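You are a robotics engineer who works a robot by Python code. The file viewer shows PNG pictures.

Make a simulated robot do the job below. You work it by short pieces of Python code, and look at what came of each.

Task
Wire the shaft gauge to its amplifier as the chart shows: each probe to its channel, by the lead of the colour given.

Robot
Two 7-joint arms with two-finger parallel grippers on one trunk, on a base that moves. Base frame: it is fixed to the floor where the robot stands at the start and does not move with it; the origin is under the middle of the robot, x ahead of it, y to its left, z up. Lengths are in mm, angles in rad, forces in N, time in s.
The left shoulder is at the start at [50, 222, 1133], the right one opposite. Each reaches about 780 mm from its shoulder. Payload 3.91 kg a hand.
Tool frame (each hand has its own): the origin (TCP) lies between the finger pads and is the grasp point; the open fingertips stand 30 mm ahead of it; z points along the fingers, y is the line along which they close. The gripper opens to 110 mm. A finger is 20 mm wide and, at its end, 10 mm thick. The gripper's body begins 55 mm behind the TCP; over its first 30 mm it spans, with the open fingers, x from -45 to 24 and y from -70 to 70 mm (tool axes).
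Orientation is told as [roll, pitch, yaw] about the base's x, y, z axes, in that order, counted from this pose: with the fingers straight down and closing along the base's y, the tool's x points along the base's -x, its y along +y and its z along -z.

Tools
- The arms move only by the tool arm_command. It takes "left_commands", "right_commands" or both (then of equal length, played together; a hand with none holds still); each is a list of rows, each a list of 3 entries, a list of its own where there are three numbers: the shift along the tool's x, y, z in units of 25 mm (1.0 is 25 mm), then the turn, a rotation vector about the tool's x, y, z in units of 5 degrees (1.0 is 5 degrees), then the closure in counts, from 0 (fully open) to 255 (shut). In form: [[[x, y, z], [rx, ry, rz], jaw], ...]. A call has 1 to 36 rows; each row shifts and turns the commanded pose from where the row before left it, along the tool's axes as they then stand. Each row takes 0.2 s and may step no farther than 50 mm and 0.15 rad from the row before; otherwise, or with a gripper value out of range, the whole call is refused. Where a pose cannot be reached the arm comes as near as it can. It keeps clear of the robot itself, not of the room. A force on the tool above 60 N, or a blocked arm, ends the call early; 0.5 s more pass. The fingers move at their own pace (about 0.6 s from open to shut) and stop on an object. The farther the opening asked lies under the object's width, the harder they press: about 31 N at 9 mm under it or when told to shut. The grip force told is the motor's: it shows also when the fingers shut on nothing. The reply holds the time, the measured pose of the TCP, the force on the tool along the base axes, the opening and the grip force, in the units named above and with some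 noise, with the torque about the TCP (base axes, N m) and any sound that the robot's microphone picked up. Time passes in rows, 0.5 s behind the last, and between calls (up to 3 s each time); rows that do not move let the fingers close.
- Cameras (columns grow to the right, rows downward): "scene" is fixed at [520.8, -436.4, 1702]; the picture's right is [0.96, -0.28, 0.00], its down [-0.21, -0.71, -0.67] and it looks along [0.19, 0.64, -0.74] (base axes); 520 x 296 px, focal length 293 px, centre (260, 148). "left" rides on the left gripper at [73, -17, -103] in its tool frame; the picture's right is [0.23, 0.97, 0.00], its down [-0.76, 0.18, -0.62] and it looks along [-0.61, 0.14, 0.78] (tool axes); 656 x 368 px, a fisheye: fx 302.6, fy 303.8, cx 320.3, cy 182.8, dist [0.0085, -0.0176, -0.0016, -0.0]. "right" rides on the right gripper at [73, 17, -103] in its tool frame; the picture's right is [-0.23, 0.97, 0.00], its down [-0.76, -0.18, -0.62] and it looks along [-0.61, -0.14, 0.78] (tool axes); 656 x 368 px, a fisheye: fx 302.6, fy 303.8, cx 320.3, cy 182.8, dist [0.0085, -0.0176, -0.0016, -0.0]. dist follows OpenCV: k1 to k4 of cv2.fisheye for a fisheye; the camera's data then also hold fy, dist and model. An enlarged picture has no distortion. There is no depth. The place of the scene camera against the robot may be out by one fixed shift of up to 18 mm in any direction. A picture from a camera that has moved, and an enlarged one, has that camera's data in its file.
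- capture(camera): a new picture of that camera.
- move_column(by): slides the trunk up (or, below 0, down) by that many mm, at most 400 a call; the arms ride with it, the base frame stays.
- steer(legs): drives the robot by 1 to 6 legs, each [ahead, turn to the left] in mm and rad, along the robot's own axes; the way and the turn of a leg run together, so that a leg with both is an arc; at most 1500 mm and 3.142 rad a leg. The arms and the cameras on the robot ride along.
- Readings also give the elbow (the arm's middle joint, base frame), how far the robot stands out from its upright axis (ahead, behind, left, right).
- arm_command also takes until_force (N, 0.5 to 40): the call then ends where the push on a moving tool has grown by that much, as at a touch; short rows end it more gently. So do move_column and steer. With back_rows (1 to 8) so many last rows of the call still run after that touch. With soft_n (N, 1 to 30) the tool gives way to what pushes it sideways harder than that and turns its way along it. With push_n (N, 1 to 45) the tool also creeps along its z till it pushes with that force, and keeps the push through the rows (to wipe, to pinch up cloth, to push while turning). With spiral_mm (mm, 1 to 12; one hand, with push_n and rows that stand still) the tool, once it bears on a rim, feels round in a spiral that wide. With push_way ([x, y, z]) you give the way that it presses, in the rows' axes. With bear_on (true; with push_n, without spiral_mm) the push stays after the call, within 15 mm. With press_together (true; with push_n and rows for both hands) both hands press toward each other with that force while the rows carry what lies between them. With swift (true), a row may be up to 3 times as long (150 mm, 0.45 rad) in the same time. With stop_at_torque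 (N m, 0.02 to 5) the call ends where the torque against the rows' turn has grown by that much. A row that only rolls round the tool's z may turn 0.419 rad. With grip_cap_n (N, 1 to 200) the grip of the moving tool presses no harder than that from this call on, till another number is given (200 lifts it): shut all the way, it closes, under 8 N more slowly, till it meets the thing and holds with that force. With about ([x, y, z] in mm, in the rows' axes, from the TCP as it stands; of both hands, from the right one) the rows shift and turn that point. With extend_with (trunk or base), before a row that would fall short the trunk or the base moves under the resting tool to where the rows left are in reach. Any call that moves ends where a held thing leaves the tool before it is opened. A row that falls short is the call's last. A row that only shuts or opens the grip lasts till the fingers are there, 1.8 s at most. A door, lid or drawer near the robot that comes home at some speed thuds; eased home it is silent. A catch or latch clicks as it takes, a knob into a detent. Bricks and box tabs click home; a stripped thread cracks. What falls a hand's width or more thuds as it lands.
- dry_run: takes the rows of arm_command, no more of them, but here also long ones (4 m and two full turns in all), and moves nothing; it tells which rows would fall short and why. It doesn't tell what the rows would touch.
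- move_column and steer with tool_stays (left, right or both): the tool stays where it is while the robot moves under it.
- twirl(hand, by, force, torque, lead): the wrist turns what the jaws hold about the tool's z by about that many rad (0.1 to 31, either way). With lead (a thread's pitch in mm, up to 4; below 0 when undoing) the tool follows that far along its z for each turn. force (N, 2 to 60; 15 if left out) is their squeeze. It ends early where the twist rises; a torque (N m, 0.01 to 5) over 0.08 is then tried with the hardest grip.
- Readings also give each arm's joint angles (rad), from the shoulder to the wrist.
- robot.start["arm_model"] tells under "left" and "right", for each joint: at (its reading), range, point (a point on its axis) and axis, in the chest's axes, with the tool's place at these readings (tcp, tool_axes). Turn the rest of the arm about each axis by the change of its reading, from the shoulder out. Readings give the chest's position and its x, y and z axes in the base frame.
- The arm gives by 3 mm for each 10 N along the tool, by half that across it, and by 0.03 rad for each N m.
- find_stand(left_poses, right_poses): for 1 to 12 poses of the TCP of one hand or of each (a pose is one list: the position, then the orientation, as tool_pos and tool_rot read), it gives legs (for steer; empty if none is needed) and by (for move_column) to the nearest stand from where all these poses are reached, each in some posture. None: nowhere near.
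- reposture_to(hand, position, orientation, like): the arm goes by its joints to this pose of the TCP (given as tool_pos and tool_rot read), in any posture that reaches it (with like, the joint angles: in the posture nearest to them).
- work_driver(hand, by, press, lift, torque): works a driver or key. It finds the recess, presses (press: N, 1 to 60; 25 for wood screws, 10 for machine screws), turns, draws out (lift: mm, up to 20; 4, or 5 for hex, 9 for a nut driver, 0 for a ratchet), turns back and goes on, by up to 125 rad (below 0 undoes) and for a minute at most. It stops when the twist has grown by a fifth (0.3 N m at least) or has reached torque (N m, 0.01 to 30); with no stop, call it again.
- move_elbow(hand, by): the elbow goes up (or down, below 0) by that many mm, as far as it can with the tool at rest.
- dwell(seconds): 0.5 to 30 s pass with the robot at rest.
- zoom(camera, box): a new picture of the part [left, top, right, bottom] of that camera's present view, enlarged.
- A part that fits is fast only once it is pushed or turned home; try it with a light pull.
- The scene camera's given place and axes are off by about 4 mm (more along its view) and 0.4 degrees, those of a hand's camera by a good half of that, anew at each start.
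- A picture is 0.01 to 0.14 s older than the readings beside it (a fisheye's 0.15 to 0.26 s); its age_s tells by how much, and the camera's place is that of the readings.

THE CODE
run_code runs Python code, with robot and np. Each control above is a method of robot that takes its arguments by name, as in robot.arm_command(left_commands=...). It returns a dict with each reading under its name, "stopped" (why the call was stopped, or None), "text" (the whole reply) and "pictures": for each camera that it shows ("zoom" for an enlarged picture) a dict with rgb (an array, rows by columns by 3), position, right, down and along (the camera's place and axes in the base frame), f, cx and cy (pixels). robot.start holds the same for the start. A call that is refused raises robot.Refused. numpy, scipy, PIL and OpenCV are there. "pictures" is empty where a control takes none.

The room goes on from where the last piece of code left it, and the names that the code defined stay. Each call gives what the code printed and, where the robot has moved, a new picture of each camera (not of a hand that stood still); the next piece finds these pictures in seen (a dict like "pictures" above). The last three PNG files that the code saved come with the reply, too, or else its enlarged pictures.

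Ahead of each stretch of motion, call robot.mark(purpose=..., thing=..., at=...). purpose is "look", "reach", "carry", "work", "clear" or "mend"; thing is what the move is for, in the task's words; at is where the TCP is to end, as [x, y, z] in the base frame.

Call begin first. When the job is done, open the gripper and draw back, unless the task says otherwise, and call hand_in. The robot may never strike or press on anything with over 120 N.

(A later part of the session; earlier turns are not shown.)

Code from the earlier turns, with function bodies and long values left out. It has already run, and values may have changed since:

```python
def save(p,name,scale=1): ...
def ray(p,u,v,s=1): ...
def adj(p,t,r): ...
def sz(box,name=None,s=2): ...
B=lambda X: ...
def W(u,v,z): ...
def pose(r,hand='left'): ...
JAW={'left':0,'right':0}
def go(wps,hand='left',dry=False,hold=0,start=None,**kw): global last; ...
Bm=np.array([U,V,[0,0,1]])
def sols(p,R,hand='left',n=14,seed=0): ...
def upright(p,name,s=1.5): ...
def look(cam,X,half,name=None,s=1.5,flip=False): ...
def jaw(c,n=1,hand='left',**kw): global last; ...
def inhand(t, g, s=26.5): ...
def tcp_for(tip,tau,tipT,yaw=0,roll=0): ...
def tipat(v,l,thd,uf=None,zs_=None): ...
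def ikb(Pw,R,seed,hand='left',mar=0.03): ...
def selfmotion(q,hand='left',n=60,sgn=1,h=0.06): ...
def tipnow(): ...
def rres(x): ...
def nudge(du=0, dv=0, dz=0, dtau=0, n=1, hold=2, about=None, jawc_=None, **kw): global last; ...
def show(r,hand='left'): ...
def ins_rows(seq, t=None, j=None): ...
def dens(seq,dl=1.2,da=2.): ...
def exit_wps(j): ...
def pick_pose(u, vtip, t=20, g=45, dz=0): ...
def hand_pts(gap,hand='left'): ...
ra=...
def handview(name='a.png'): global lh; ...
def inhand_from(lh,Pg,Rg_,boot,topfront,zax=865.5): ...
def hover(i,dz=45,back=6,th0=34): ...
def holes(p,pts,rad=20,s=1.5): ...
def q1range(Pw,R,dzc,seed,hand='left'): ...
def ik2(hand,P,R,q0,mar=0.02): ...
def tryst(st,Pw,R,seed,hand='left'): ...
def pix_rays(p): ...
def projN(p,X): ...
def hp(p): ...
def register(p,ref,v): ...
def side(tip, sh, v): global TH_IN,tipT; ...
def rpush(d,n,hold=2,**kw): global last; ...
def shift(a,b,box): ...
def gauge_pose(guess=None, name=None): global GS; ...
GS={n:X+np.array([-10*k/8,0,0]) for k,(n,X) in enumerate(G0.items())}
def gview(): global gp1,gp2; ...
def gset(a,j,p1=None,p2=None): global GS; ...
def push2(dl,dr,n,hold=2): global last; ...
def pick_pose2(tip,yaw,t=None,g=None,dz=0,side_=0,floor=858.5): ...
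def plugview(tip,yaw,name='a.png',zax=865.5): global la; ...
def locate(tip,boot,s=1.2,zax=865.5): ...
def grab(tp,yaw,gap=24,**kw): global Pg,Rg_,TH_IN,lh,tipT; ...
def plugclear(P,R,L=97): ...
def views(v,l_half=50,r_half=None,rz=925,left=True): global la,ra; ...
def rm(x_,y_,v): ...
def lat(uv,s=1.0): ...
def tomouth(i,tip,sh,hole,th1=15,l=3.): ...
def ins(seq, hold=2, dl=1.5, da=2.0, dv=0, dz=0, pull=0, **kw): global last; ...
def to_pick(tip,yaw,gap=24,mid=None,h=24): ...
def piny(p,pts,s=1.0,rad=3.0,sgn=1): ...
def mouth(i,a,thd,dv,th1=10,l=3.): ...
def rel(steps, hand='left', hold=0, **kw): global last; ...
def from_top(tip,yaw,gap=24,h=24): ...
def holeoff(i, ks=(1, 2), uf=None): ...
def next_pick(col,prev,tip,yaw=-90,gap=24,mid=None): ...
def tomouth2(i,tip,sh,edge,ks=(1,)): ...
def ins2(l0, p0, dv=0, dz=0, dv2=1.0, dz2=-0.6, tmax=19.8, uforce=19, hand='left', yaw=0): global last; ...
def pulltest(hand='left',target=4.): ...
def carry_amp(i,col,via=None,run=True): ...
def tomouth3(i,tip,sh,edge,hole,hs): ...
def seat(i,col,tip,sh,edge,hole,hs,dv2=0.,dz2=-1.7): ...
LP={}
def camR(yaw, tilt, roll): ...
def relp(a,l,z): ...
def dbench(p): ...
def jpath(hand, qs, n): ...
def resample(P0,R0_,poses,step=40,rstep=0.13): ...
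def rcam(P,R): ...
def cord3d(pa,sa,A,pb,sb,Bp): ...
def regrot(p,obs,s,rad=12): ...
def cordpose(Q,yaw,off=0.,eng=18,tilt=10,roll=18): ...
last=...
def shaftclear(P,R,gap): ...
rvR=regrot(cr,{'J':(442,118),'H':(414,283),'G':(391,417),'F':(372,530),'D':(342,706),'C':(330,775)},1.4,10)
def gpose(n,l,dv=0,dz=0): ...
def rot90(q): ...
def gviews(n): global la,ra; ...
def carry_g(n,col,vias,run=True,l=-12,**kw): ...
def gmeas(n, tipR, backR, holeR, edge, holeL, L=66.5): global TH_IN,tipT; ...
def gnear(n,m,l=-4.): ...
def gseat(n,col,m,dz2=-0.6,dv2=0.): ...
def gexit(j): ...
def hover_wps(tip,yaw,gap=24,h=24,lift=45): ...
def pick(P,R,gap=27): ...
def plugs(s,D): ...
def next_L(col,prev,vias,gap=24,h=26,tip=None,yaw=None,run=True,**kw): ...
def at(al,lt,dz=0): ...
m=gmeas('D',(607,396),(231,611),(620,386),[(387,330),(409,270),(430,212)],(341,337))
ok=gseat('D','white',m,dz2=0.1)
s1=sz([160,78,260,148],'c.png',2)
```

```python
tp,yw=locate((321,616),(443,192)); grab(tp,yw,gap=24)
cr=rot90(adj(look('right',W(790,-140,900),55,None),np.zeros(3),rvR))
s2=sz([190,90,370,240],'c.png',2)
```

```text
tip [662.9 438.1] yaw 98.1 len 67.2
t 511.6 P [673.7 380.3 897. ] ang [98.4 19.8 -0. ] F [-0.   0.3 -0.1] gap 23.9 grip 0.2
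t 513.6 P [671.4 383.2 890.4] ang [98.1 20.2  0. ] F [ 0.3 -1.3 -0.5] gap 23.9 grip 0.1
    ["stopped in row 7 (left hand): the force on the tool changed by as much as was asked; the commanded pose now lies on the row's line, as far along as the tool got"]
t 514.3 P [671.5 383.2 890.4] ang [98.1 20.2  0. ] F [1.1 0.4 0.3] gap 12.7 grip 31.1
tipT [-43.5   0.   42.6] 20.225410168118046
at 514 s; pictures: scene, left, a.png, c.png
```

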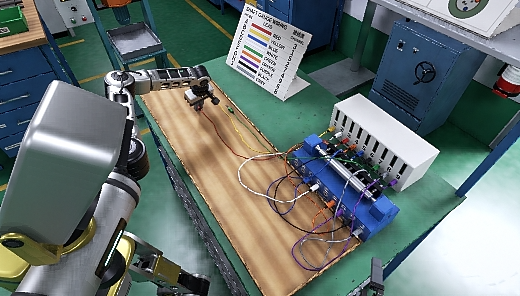

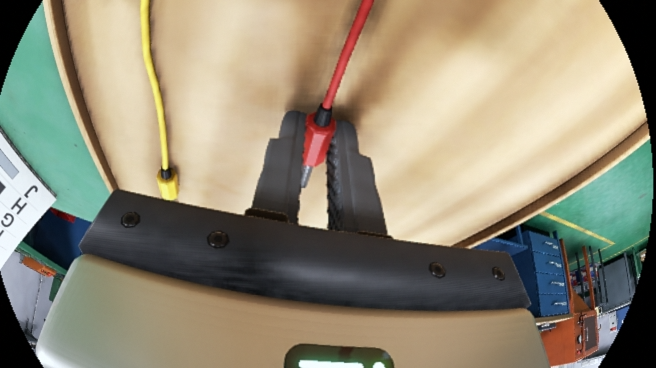

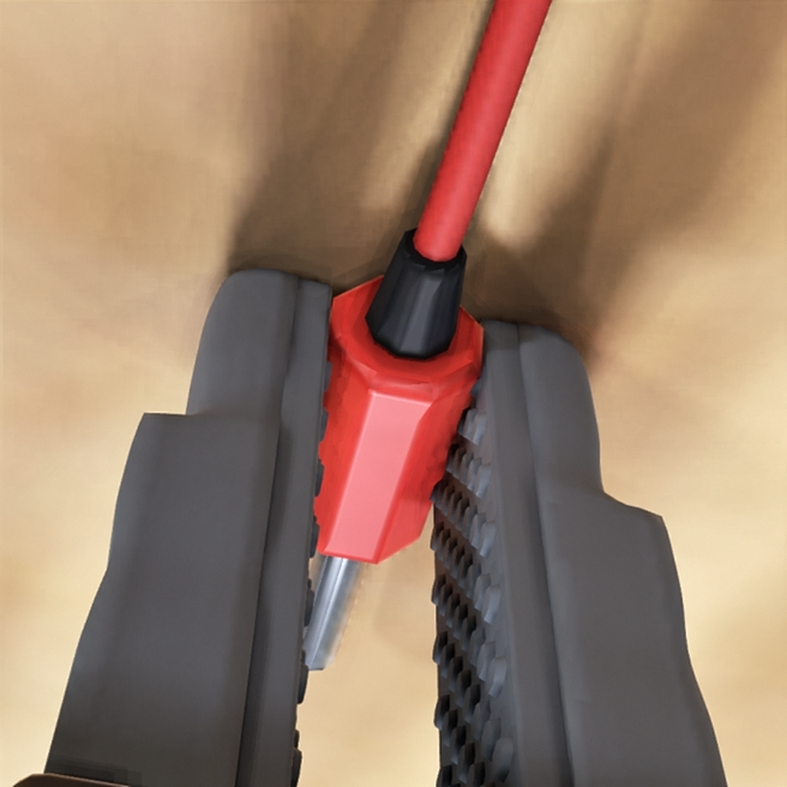

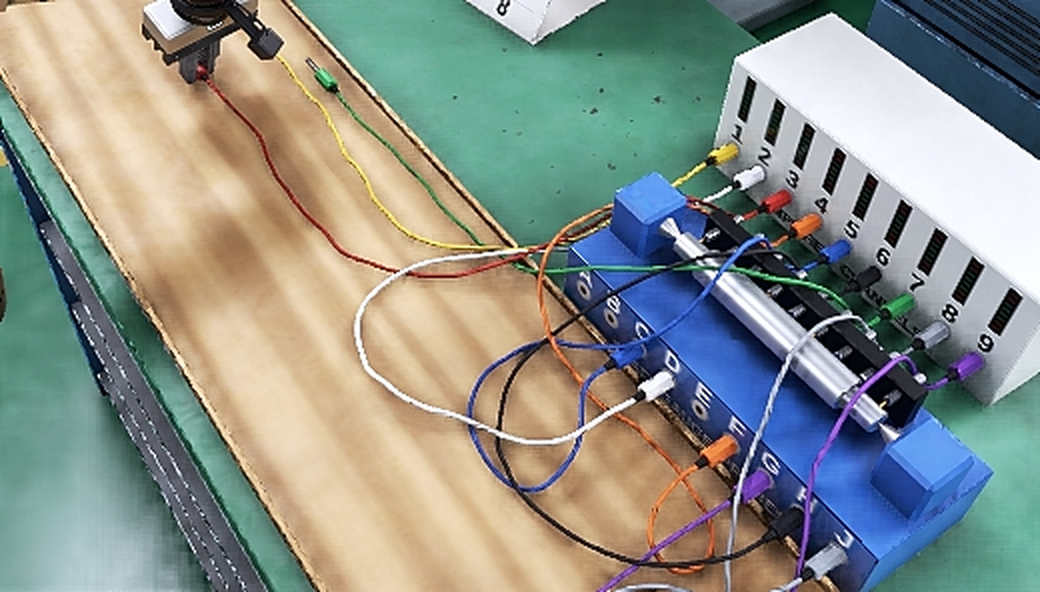

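```python
print(GS)
r0=look('right',W(785,-125,895),75,None)
cr=rot90(adj(r0,np.zeros(3),rvR))
s2=sz([275,135,325,175],'c.png',2)
```

```text
{'A': array([ 816.5, -105.6,  891. ]), 'B': array([ 816.8, -143.6,  891. ]), 'C': array([ 817.1, -181.6,  891. ]), 'D': array([ 817.3, -219.5,  891. ]), 'E': array([ 817.6, -257.5,  891. ]), 'F': array([ 817.9, -295.5,  891. ]), 'G': array([ 818.2, -333.5,  891. ]), 'H': array([ 818.5, -371.5,  891. ]), 'J': array([ 818.8, -409.5,  891. ])}
at 514 s; pictures: c.png
```

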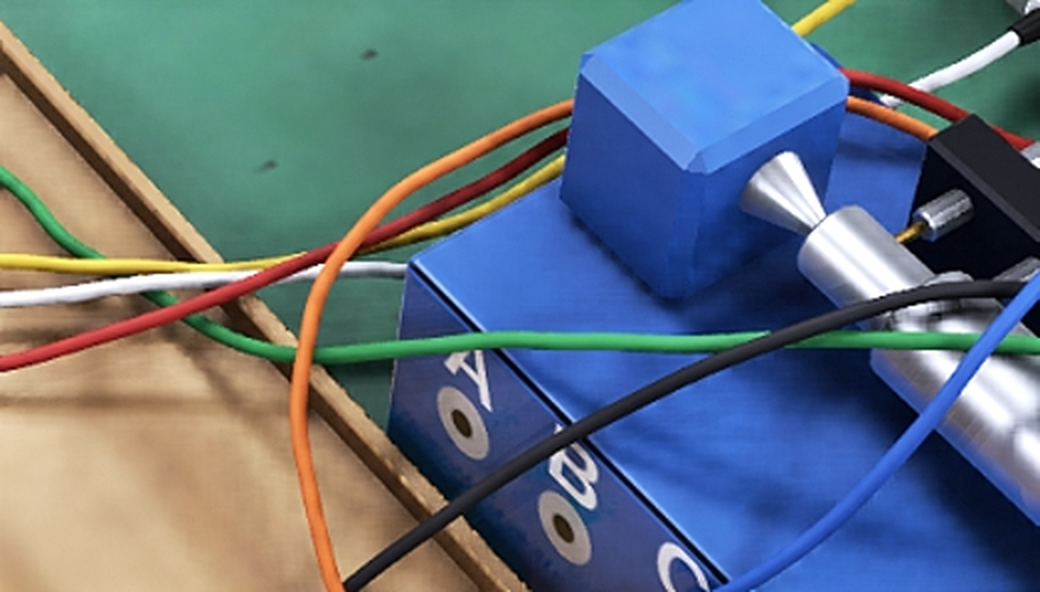

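```python
s2=sz([262,138,322,198],'c.png',2); save(cr,'b.png',1.4)
```

```text
at 514 s; pictures: c.png, b.png
```

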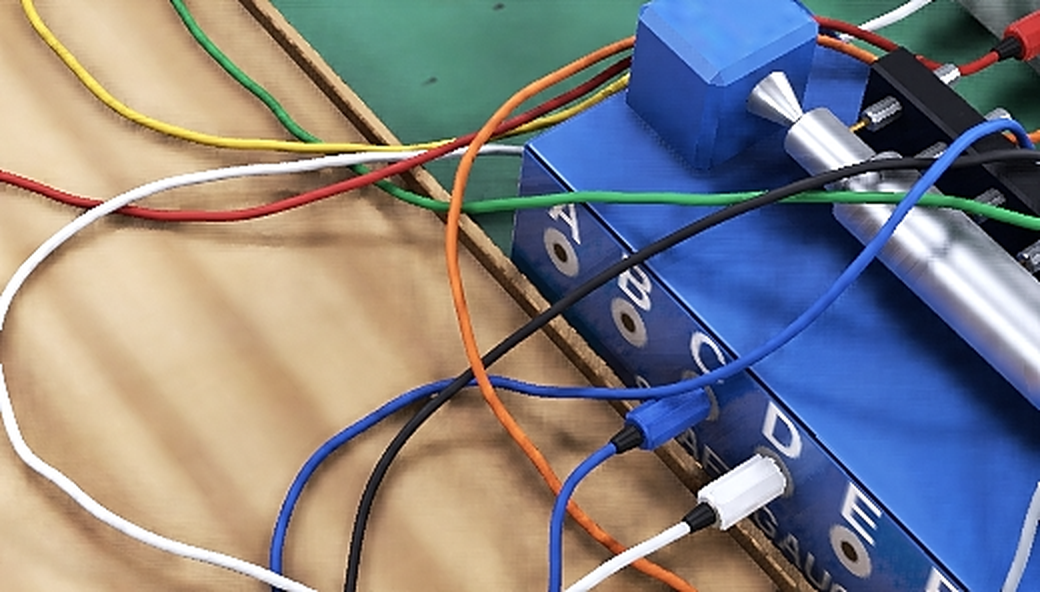

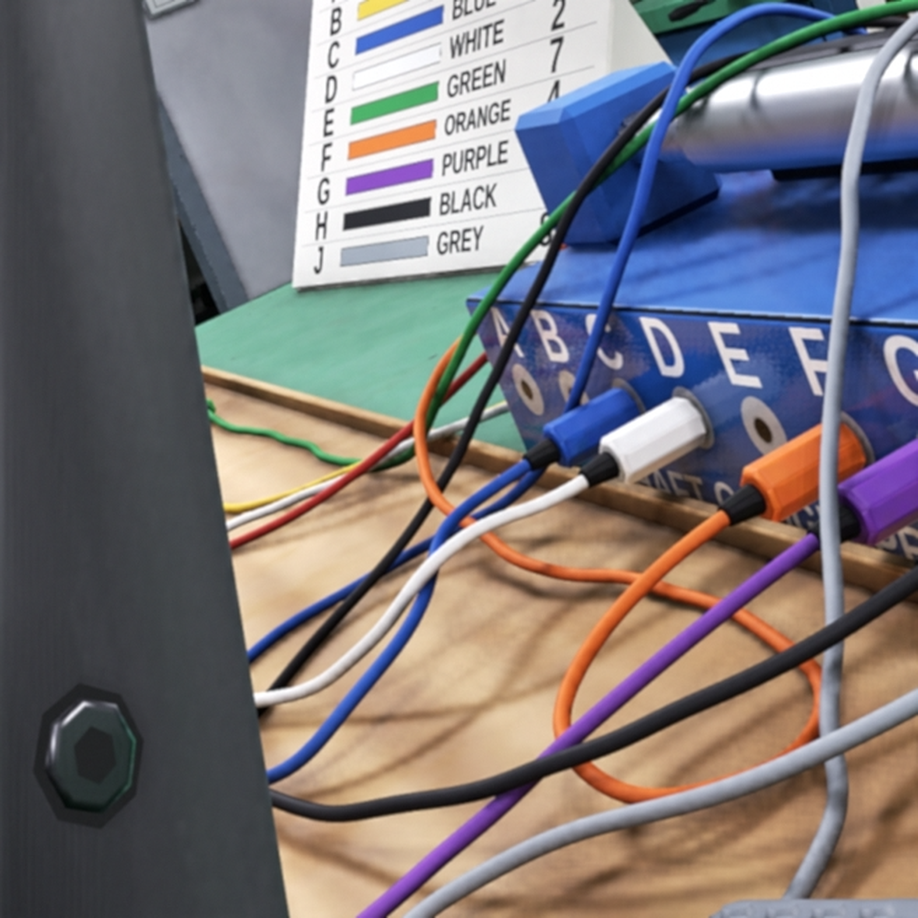

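```python
np.set_printoptions(suppress=True,precision=1)
D={'orange':([(455,347),(432,385),(420,425),(424,465),(440,500),(480,537),(520,560)],[(560,72),(510,105),(475,150),(457,200),(452,250),(460,310),(475,365),(500,420),(545,475),(580,520),(620,550)]),
'black':([(580,195),(550,260),(520,325),(490,390),(460,450),(430,505),(400,545),(360,590)],[(860,167),(780,193),(700,228),(620,268),(550,315),(490,358),(430,408),(385,460),(360,520),(350,590)]),
'blue':([(655,140),(630,230),(605,310),(578,390),(525,482),(490,508),(420,548)],[(950,155),(900,215),(840,285),(780,338),(720,375),(640,393),(560,391),(490,381),(420,395),(340,440)]),
'green':([(560,212),(510,270),(470,330),(445,385),(430,425),(400,455)],[(760,198),(680,198),(600,198),(520,203),(450,208),(400,193),(350,165),(300,135)])}
for k,(a,b) in D.items():
    print(k); print(cord3d(cr,1.4,a,s2,2,b))
```

```text
orange
[[ 814.3  -57.9  904.6    0.1]
 [ 796.7  -69.8  899.     0.1]
 [ 780.8  -89.3  893.     0. ]
 [ 769.9 -111.7  886.     0. ]
 [ 753.1 -172.1  890.8    0. ]
 [ 763.6 -158.4  870.1    0. ]
 [ 762.9 -188.9  868.     0. ]]
black
[[ 839.9 -159.1  950.8    0.1]
 [ 826.1 -148.4  934.8    0. ]
 [ 811.4 -138.5  918.5    0. ]
 [ 795.2 -131.7  902.7    0. ]
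 [ 779.1 -126.4  888.5    0.1]
 [ 763.  -123.   876.4    0.1]
 [ 748.  -122.7  869.4    0.1]
 [ 728.8 -127.4  864.5    0. ]]
blue
[[ 847.6 -206.5  963.2    0. ]
 [ 831.  -202.3  942.3    0.1]
 [ 816.9 -194.4  923.     0.1]
 [ 805.5 -178.1  901.3    0.1]
 [ 788.5 -145.5  874.1    0. ]
 [ 779.1 -130.1  867.5    0.1]
 [ 755.8 -114.2  862.5    0.1]]
green
[[ 837.6 -144.5  946.4    0. ]
 [ 822.7 -120.7  932.7    0. ]
 [ 809.1  -97.3  916.     0. ]
 [ 799.4  -75.2  897.9    0.1]
 [ 794.8  -52.3  881.9    0. ]
 [ 789.9  -12.8  867.     0. ]]
at 514 s; pictures: none, as the robot has not moved
```

```python
n='A'; hb=B(gpose(n,-13)[0]); print(hb)
carry_g(n,'red',[((625,270,965),88),((640,70,972),48),((700,GS[n][1]+30,962),8),((hb[0]-3,hb[1],947),0.4)],l=-13,step=42,blend=24)
```

```text
[ 748.7 -106.   915.9]
clear [(24.8, 17, ('finger', 'tray')), (31.3, 17, ('finger', 'table')), (45.8, 17, ('finger', 'rimB'))]
22 every row is in reach
t 518.8 P [ 746.3 -106.4  916. ] ang [ 0.2 20.4  0.1] F [ 0.  -0.9  0.1] gap 12.7 grip 31.0
[1.203, 1.335, -1.281, 1.951, 1.121, -1.454, 1.333] tip [ 801.9 -106.1  891.3]
expect right: hole [598. 396.] tip [530. 433.] | left hole [334. 310.]
at 519 s; pictures: scene, left, a.png, b.png
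```

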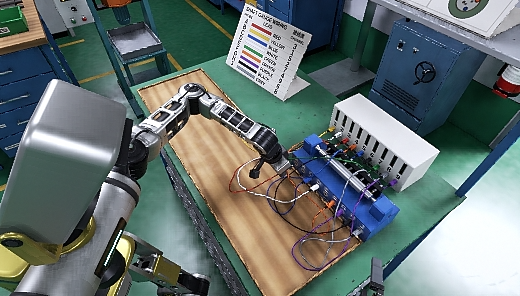

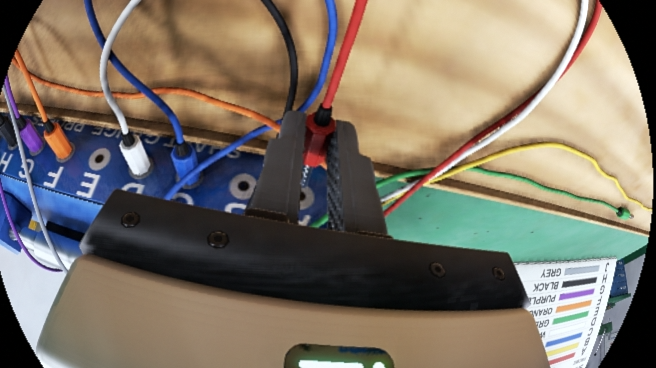

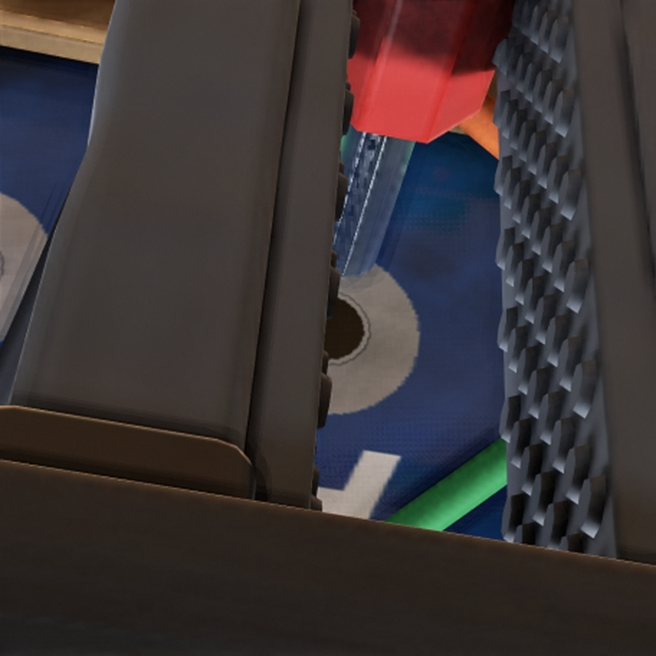

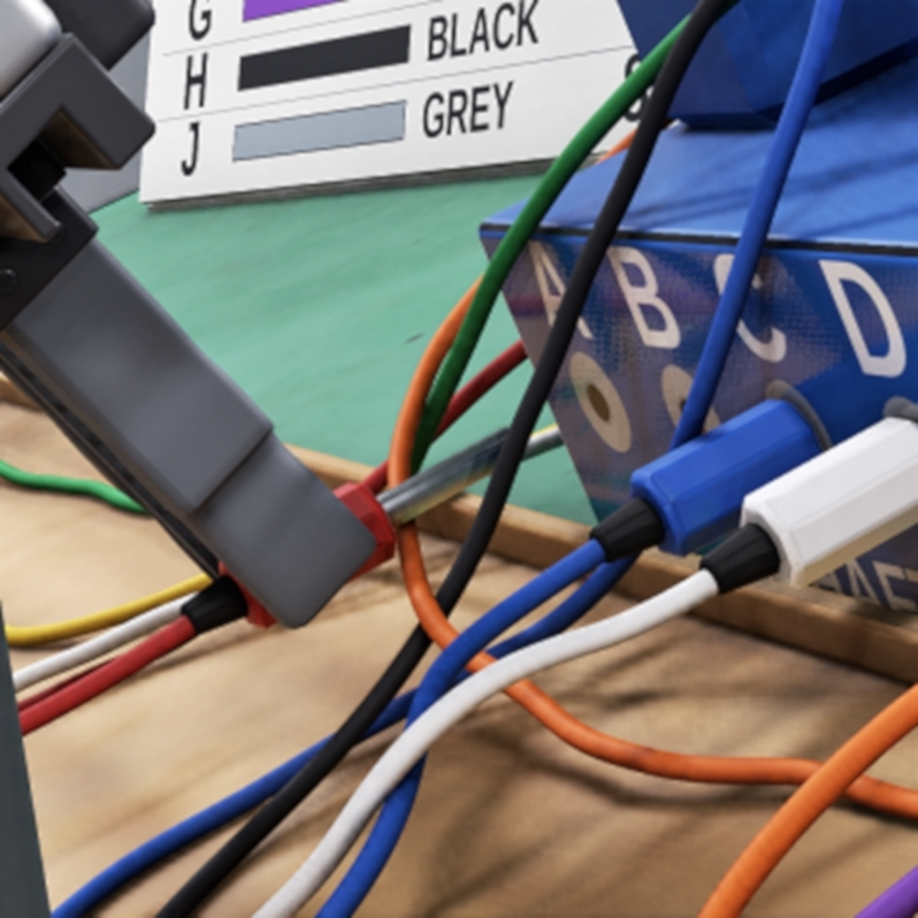

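```python
lb=look('left',W(778,-108,888),70,'c.png',s=1.2)
for px in [(400,440),(400,480),(404,520),(410,560),(425,605),(450,640),(490,670)]:
    o,d=ray(ra,*px,1.4); o=B(o); d=Bm@d
    print(px,[np.round(o+d*(v-o[1])/d[1],1) for v in (-90,-106,-122)])
```

```text
(400, 440) [array([784.6, -90. , 897.4]), array([ 780. , -106. ,  901.3]), array([ 775.3, -122. ,  905.2])]
(400, 480) [array([781.5, -90. , 891. ]), array([ 777. , -106. ,  895.1]), array([ 772.4, -122. ,  899.2])]
(404, 520) [array([779.1, -90. , 884.3]), array([ 774.6, -106. ,  888.6]), array([ 770.1, -122. ,  892.9])]
(410, 560) [array([777. , -90. , 877.4]), array([ 772.6, -106. ,  881.9]), array([ 768.2, -122. ,  886.3])]
(425, 605) [array([776.1, -90. , 868.8]), array([ 771.6, -106. ,  873.5]), array([ 767.2, -122. ,  878.3])]
(450, 640) [array([777.5, -90. , 860.9]), array([ 773.1, -106. ,  865.9]), array([ 768.6, -122. ,  870.8])]
(490, 670) [array([781.9, -90. , 852.4]), array([ 777.3, -106. ,  857.6]), array([ 772.8, -122. ,  862.8])]
at 519 s; pictures: c.png
```

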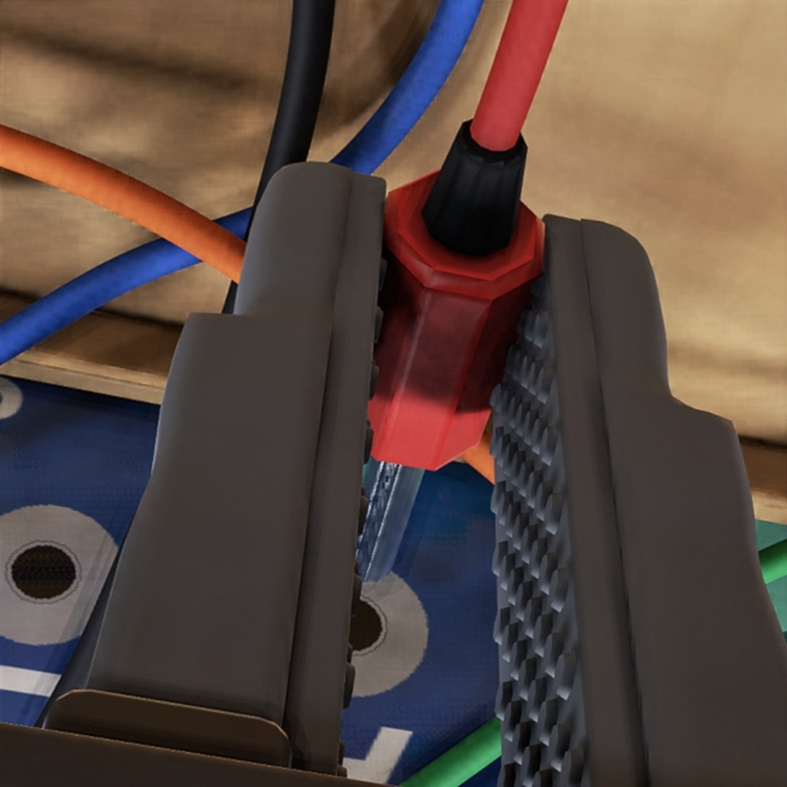

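```python
m=gmeas('A',(521,438),(190,615),(598,403),[(414,142),(396,200),(377,262)],(332,327))
l0,thd,dv,dz=m; z=dz+l0*np.sin(np.radians(thd)); du=-3.0-l0; print(du,dv,z)
```

```text
hole L [ 820.9 -105.2  891. ] R [ 817.2 -101.8  889. ] len 66.8 | l0 -16.3 pitch 0.9 dv 1.6 dz -1.4 tipT [-46.5   0.   42.2] t 21.3
13.310772840730127 1.6031944526754511 -1.6572078813605913
at 519 s; pictures: none, as the robot has not moved
```

```python
rel([(0,0.3,5,0,1),(2,0.3,4,0,1),(5,0.3,0.5,0.4,1),(4,0.3,-2,0.4,1),(0.5,0,-4.5,0,1),(0,0,-4.2,0,1)],hold=2,until_force=6); print(tipnow()); gviews('A')
```

```text
t 520.6 P [ 759.5 -103.9  914. ] ang [ 0.3 20.8 -0. ] F [ 0.3 -0.2  0.2] gap 12.7 grip 31.4
   T [0.02, -0.01, -0.02]
[ 818.  -103.6  891.1]
expect right: hole [599. 395.] tip [601. 390.] | left hole [334. 312.]
at 521 s; pictures: scene, left, a.png, b.png
```

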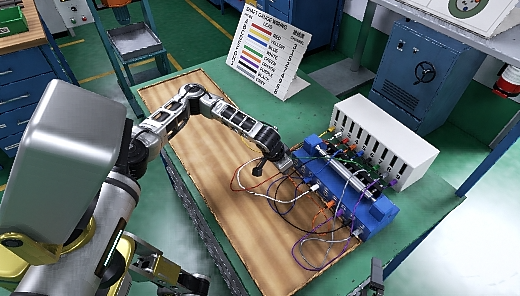

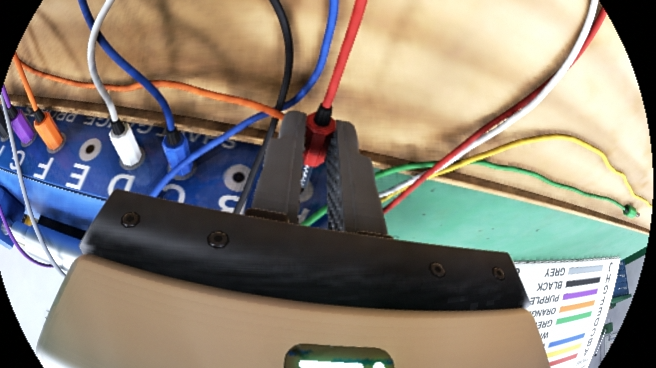

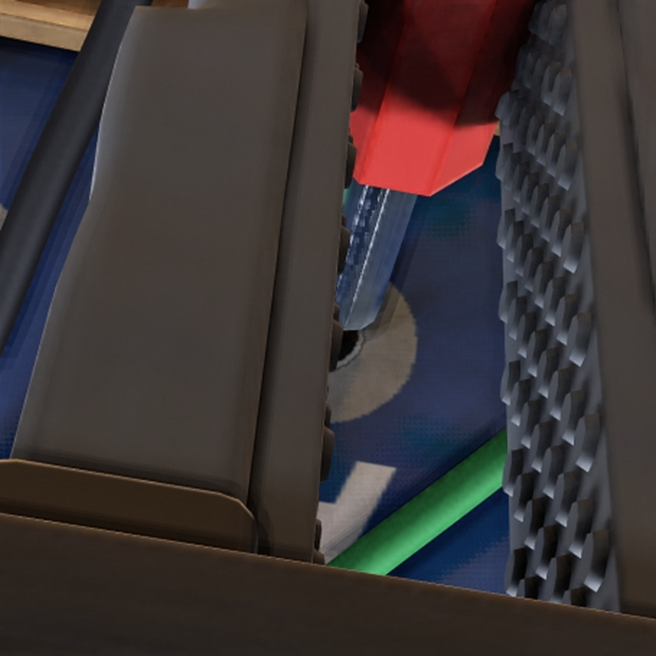

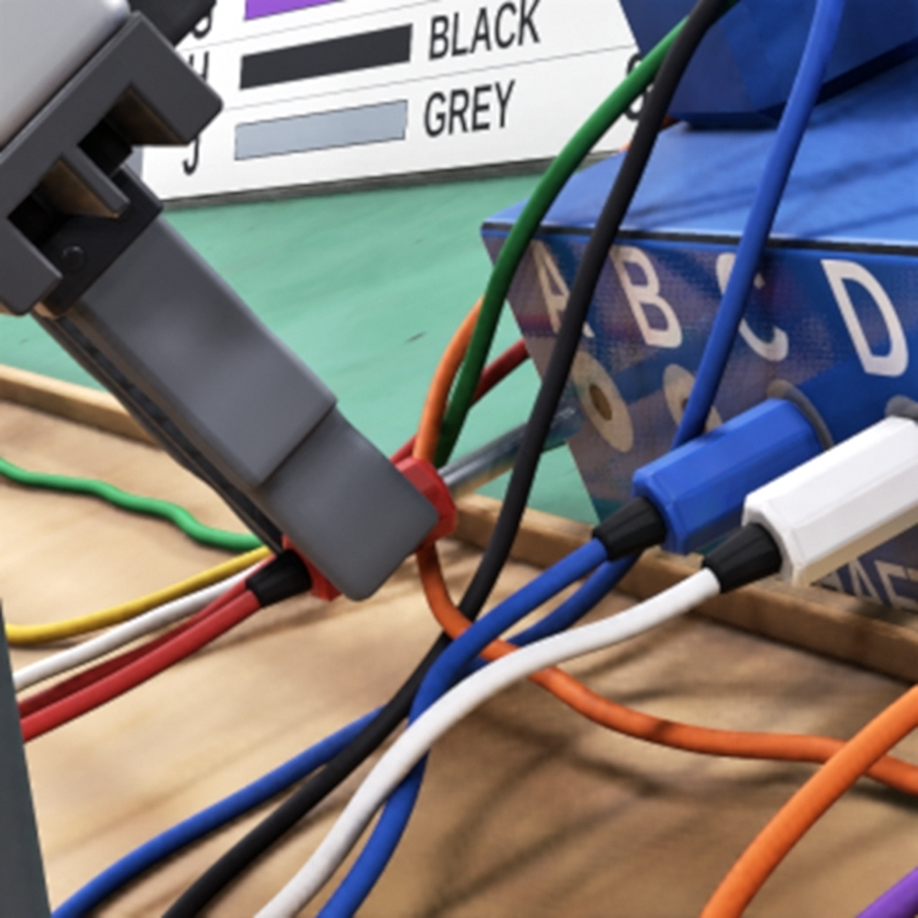

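```python
m=gmeas('A',(577,412),(254,587),(598,403),[(415,200),(397,256),(378,315)],(329,336))
```

```text
hole L [ 822.  -105.3  891. ] R [ 817.2 -101.4  888.6] len 66.4 | l0 -4.1 pitch 0.6 dv -0.6 dz -0.2 tipT [-46.5   0.   42. ] t 21.4
at 521 s; pictures: none, as the robot has not moved
```

```python
def pulltest(hand='left',target=4.5):
    F=(Bm@np.array(last[hand+'_wrist_force']))[0]; d=np.clip((target-F)/1.9,2.0,5)
    rel([(-d,0,0,0,2)],hand=hand,hold=2)
ok=gseat('A','red',m,dz2=0.1); print(ok)
```

```text
t 525.5 P [ 783.3 -105.9  914.5] ang [ 0.6 21.   0.2] F [-2.3  1.1  3.6] gap 12.7 grip 31.1
    ["stopped in row 22 (left hand): the force on the tool changed by as much as was asked; the commanded pose now lies on the row's line, as far along as the tool got"]
   T [0.0, 0.17, 0.02] 26
expect right: hole [599. 396.] tip [713. 326.] | left hole [331. 317.]
False
at 526 s; pictures: scene, left, a.png, b.png
```

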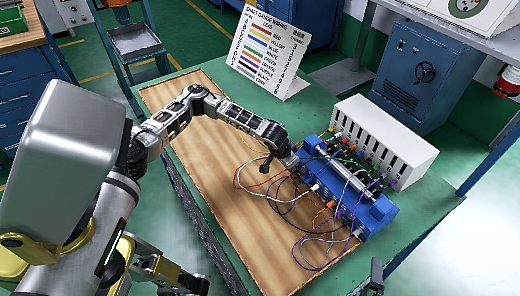

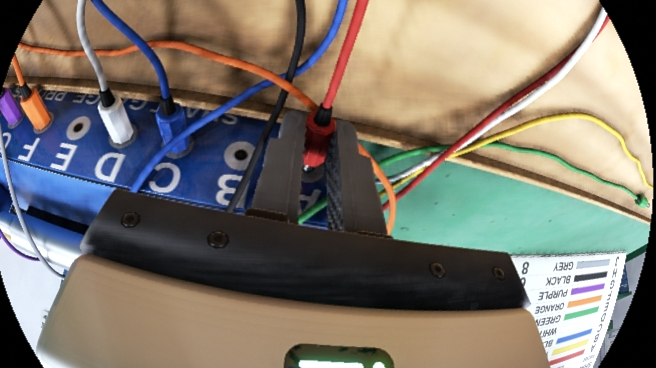

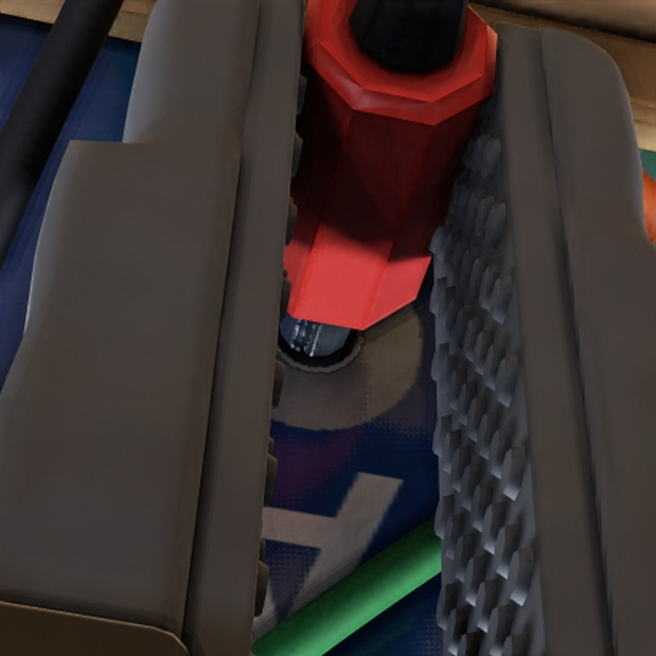

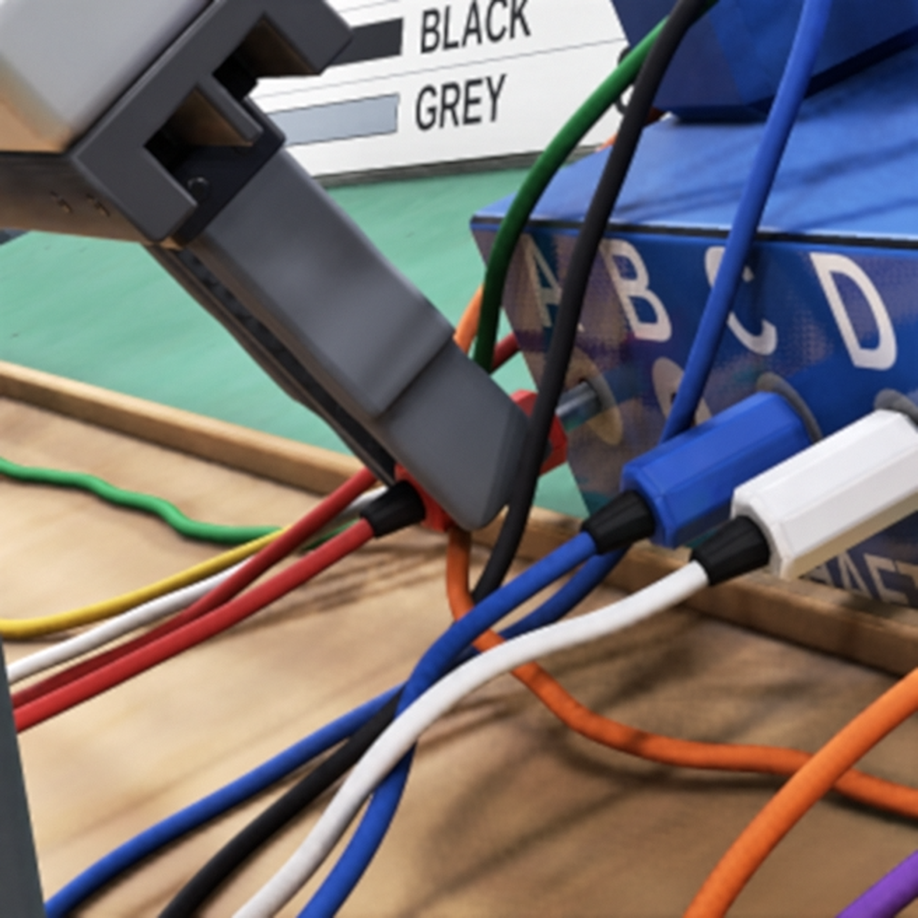

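```python
rel([(-0.5,0.15,1.2,-1.0,2),(16,0,0,0,8)],until_force=18)
if 'snap' in last['text']: pulltest()
gviews('A')
```

```text
t 527.9 P [ 794.1 -105.4  916.1] ang [ 0.2 20.2  0.4] F [-14.9   1.6   2.9] gap 12.7 grip 30.7
    ['heard: snap']
   T [0.06, 0.27, 0.1]
t 528.8 P [ 794.  -105.4  915.8] ang [ 0.3 20.6  0.2] F [-5.2  1.4  2.4] gap 12.7 grip 30.7
   T [0.04, 0.25, 0.05]
expect right: hole [598. 396.] tip [758. 295.] | left hole [330. 321.]
at 529 s; pictures: scene, left, a.png, b.png
```

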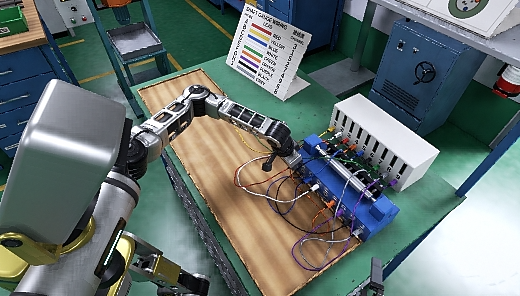

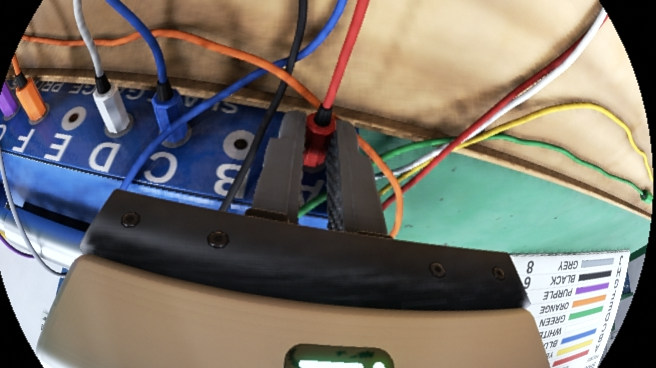

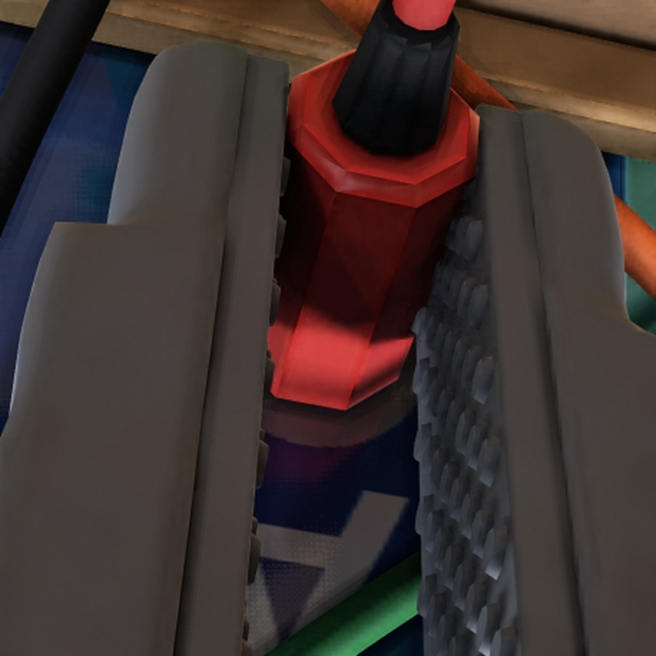

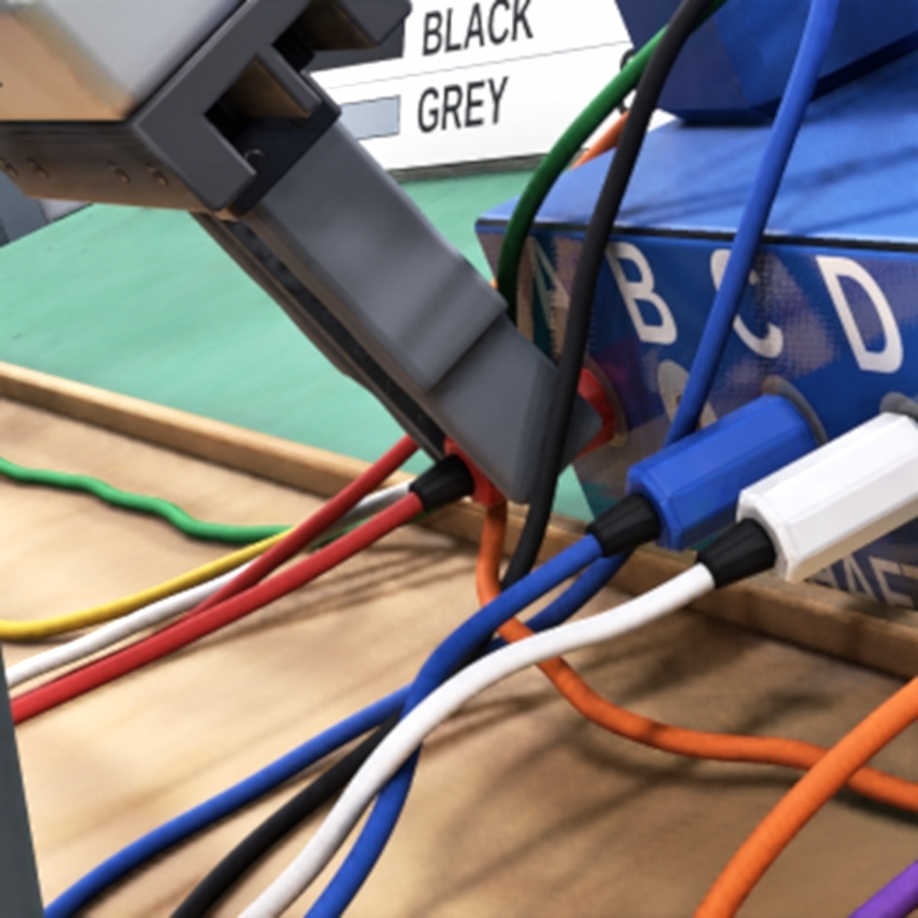

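```python
pulltest()
P,_=pose(last); F=(Bm@np.array(last['left_wrist_force']))[0]
s1=sz([160,78,260,148],'c.png',2)
next_L('yellow','red lead in probe socket A',[((720,20,1010),38),((735,270,990),76)],gap=24,t=26,run=False)
```

```text
t 529.7 P [ 793.2 -104.6  914.8] ang [ 0.4 21.2  0.1] F [ 5.2 -0.4  4. ] gap 12.7 grip 31.2
   T [0.06, 0.12, -0.02]
clear [(25.2, 17, ('finger', 'tray')), (31.7, 17, ('finger', 'table')), (37.3, 0, ('finger', 'gauge'))]
19 every row is in reach
at 530 s; pictures: scene, c.png
```

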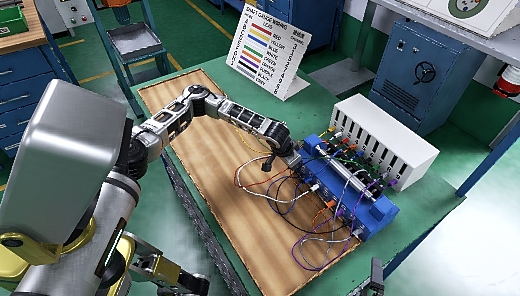

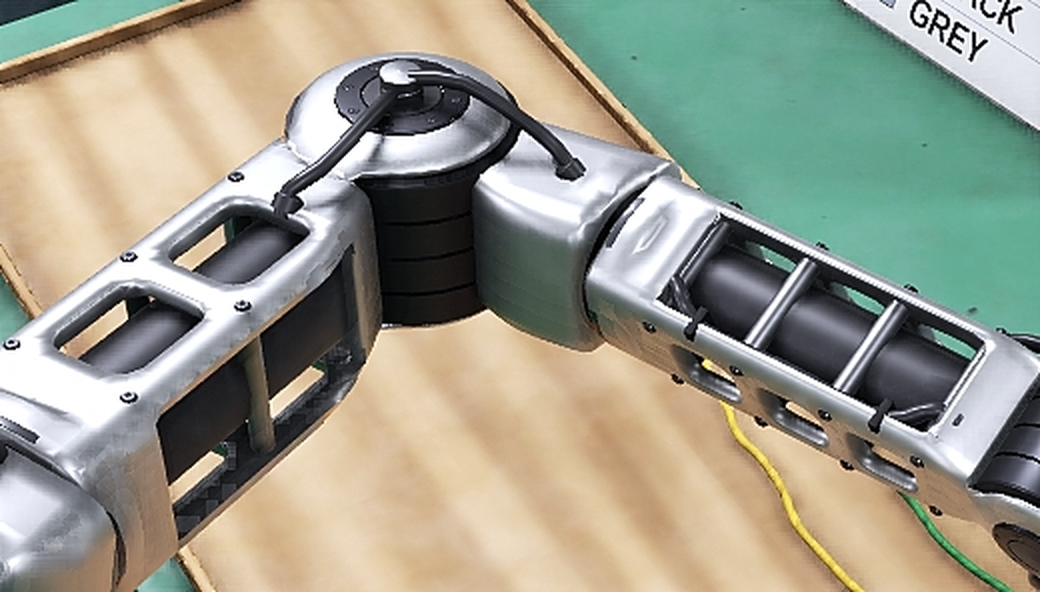

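```python
next_L('yellow','red lead in probe socket A',[((720,20,1010),38),((735,270,990),76)],gap=24,t=26)
```

```text
clear [(25.2, 17, ('finger', 'tray')), (31.7, 17, ('finger', 'table')), (37.3, 0, ('finger', 'gauge'))]
19 every row is in reach
t 530.9 P [ 793.  -104.5  914.9] ang [ 0.5 21.2 -0.2] F [0.6 0.8 0.7] gap 23.6 grip 0.1
t 535.2 P [748.2 469.6 917.8] ang [89.9 26.4  0.1] F [-0.1 -0.5 -0.6] gap 23.6 grip 0.1
[1.312, 1.782, -1.688, 0.705, 1.44, -1.215, 1.283]
expect tip [347.  595.1] boot [457.7 221.7]
at 535 s; pictures: scene, left, a.png
```

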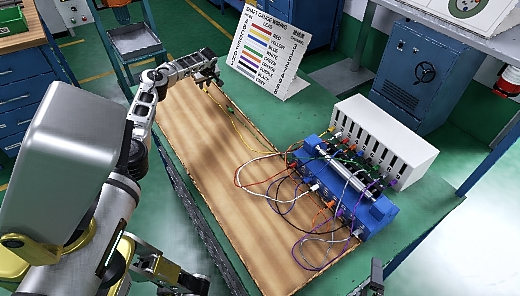

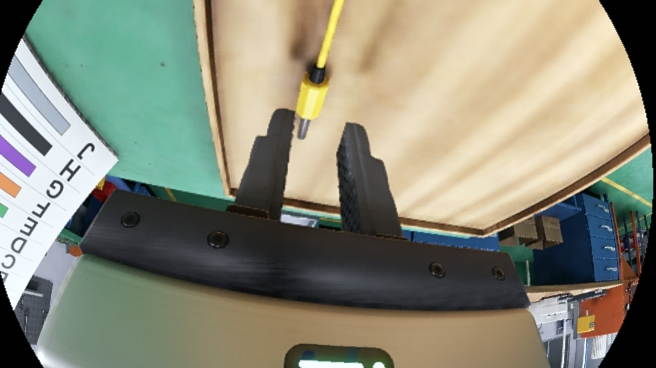

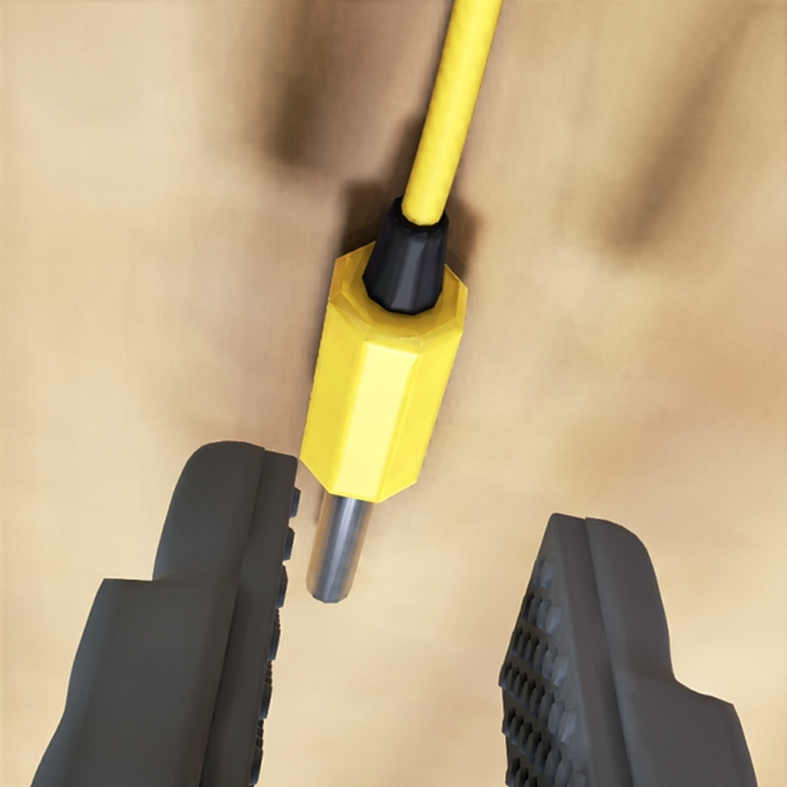

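```python
tp,yw=locate((327,588),(423,211))
Pp,Rp=pick_pose2(tp,yw,t=26); d=go([(Pp-W(0,0,4),Rp,JAW['left'])],dry=True)
if 'every row' in d['text']:
    grab(tp,yw,gap=24,t=26)
    cr=rot90(adj(look('right',W(785,-135,895),62,None),np.zeros(3),rvR))
    s2=sz([262,138,322,198],'c.png',2); save(cr,'b.png',1.4)
```

```text
tip [754.3 529.1] yaw 90.4 len 66.5
3 every row is in reach
t 536.4 P [757.3 472.  893.9] ang [90.3 26.  -0.1] F [-0.1  0.1  0.1] gap 23.6 grip 0.0
t 538.3 P [753.8 470.8 889.9] ang [90.3 26.  -0.1] F [ 0.5 -0.3 -0.8] gap 23.6 grip 0.0
    ["stopped in row 6 (left hand): the force on the tool changed by as much as was asked; the commanded pose now lies on the row's line, as far along as the tool got"]
t 539.0 P [753.8 470.8 889.9] ang [90.3 26.  -0.1] F [0.3 0.2 0.4] gap 13.1 grip 31.2
tipT [-41.6   0.   47.5] 26.012283898939373
at 539 s; pictures: scene, left, a.png, c.png, b.png
```

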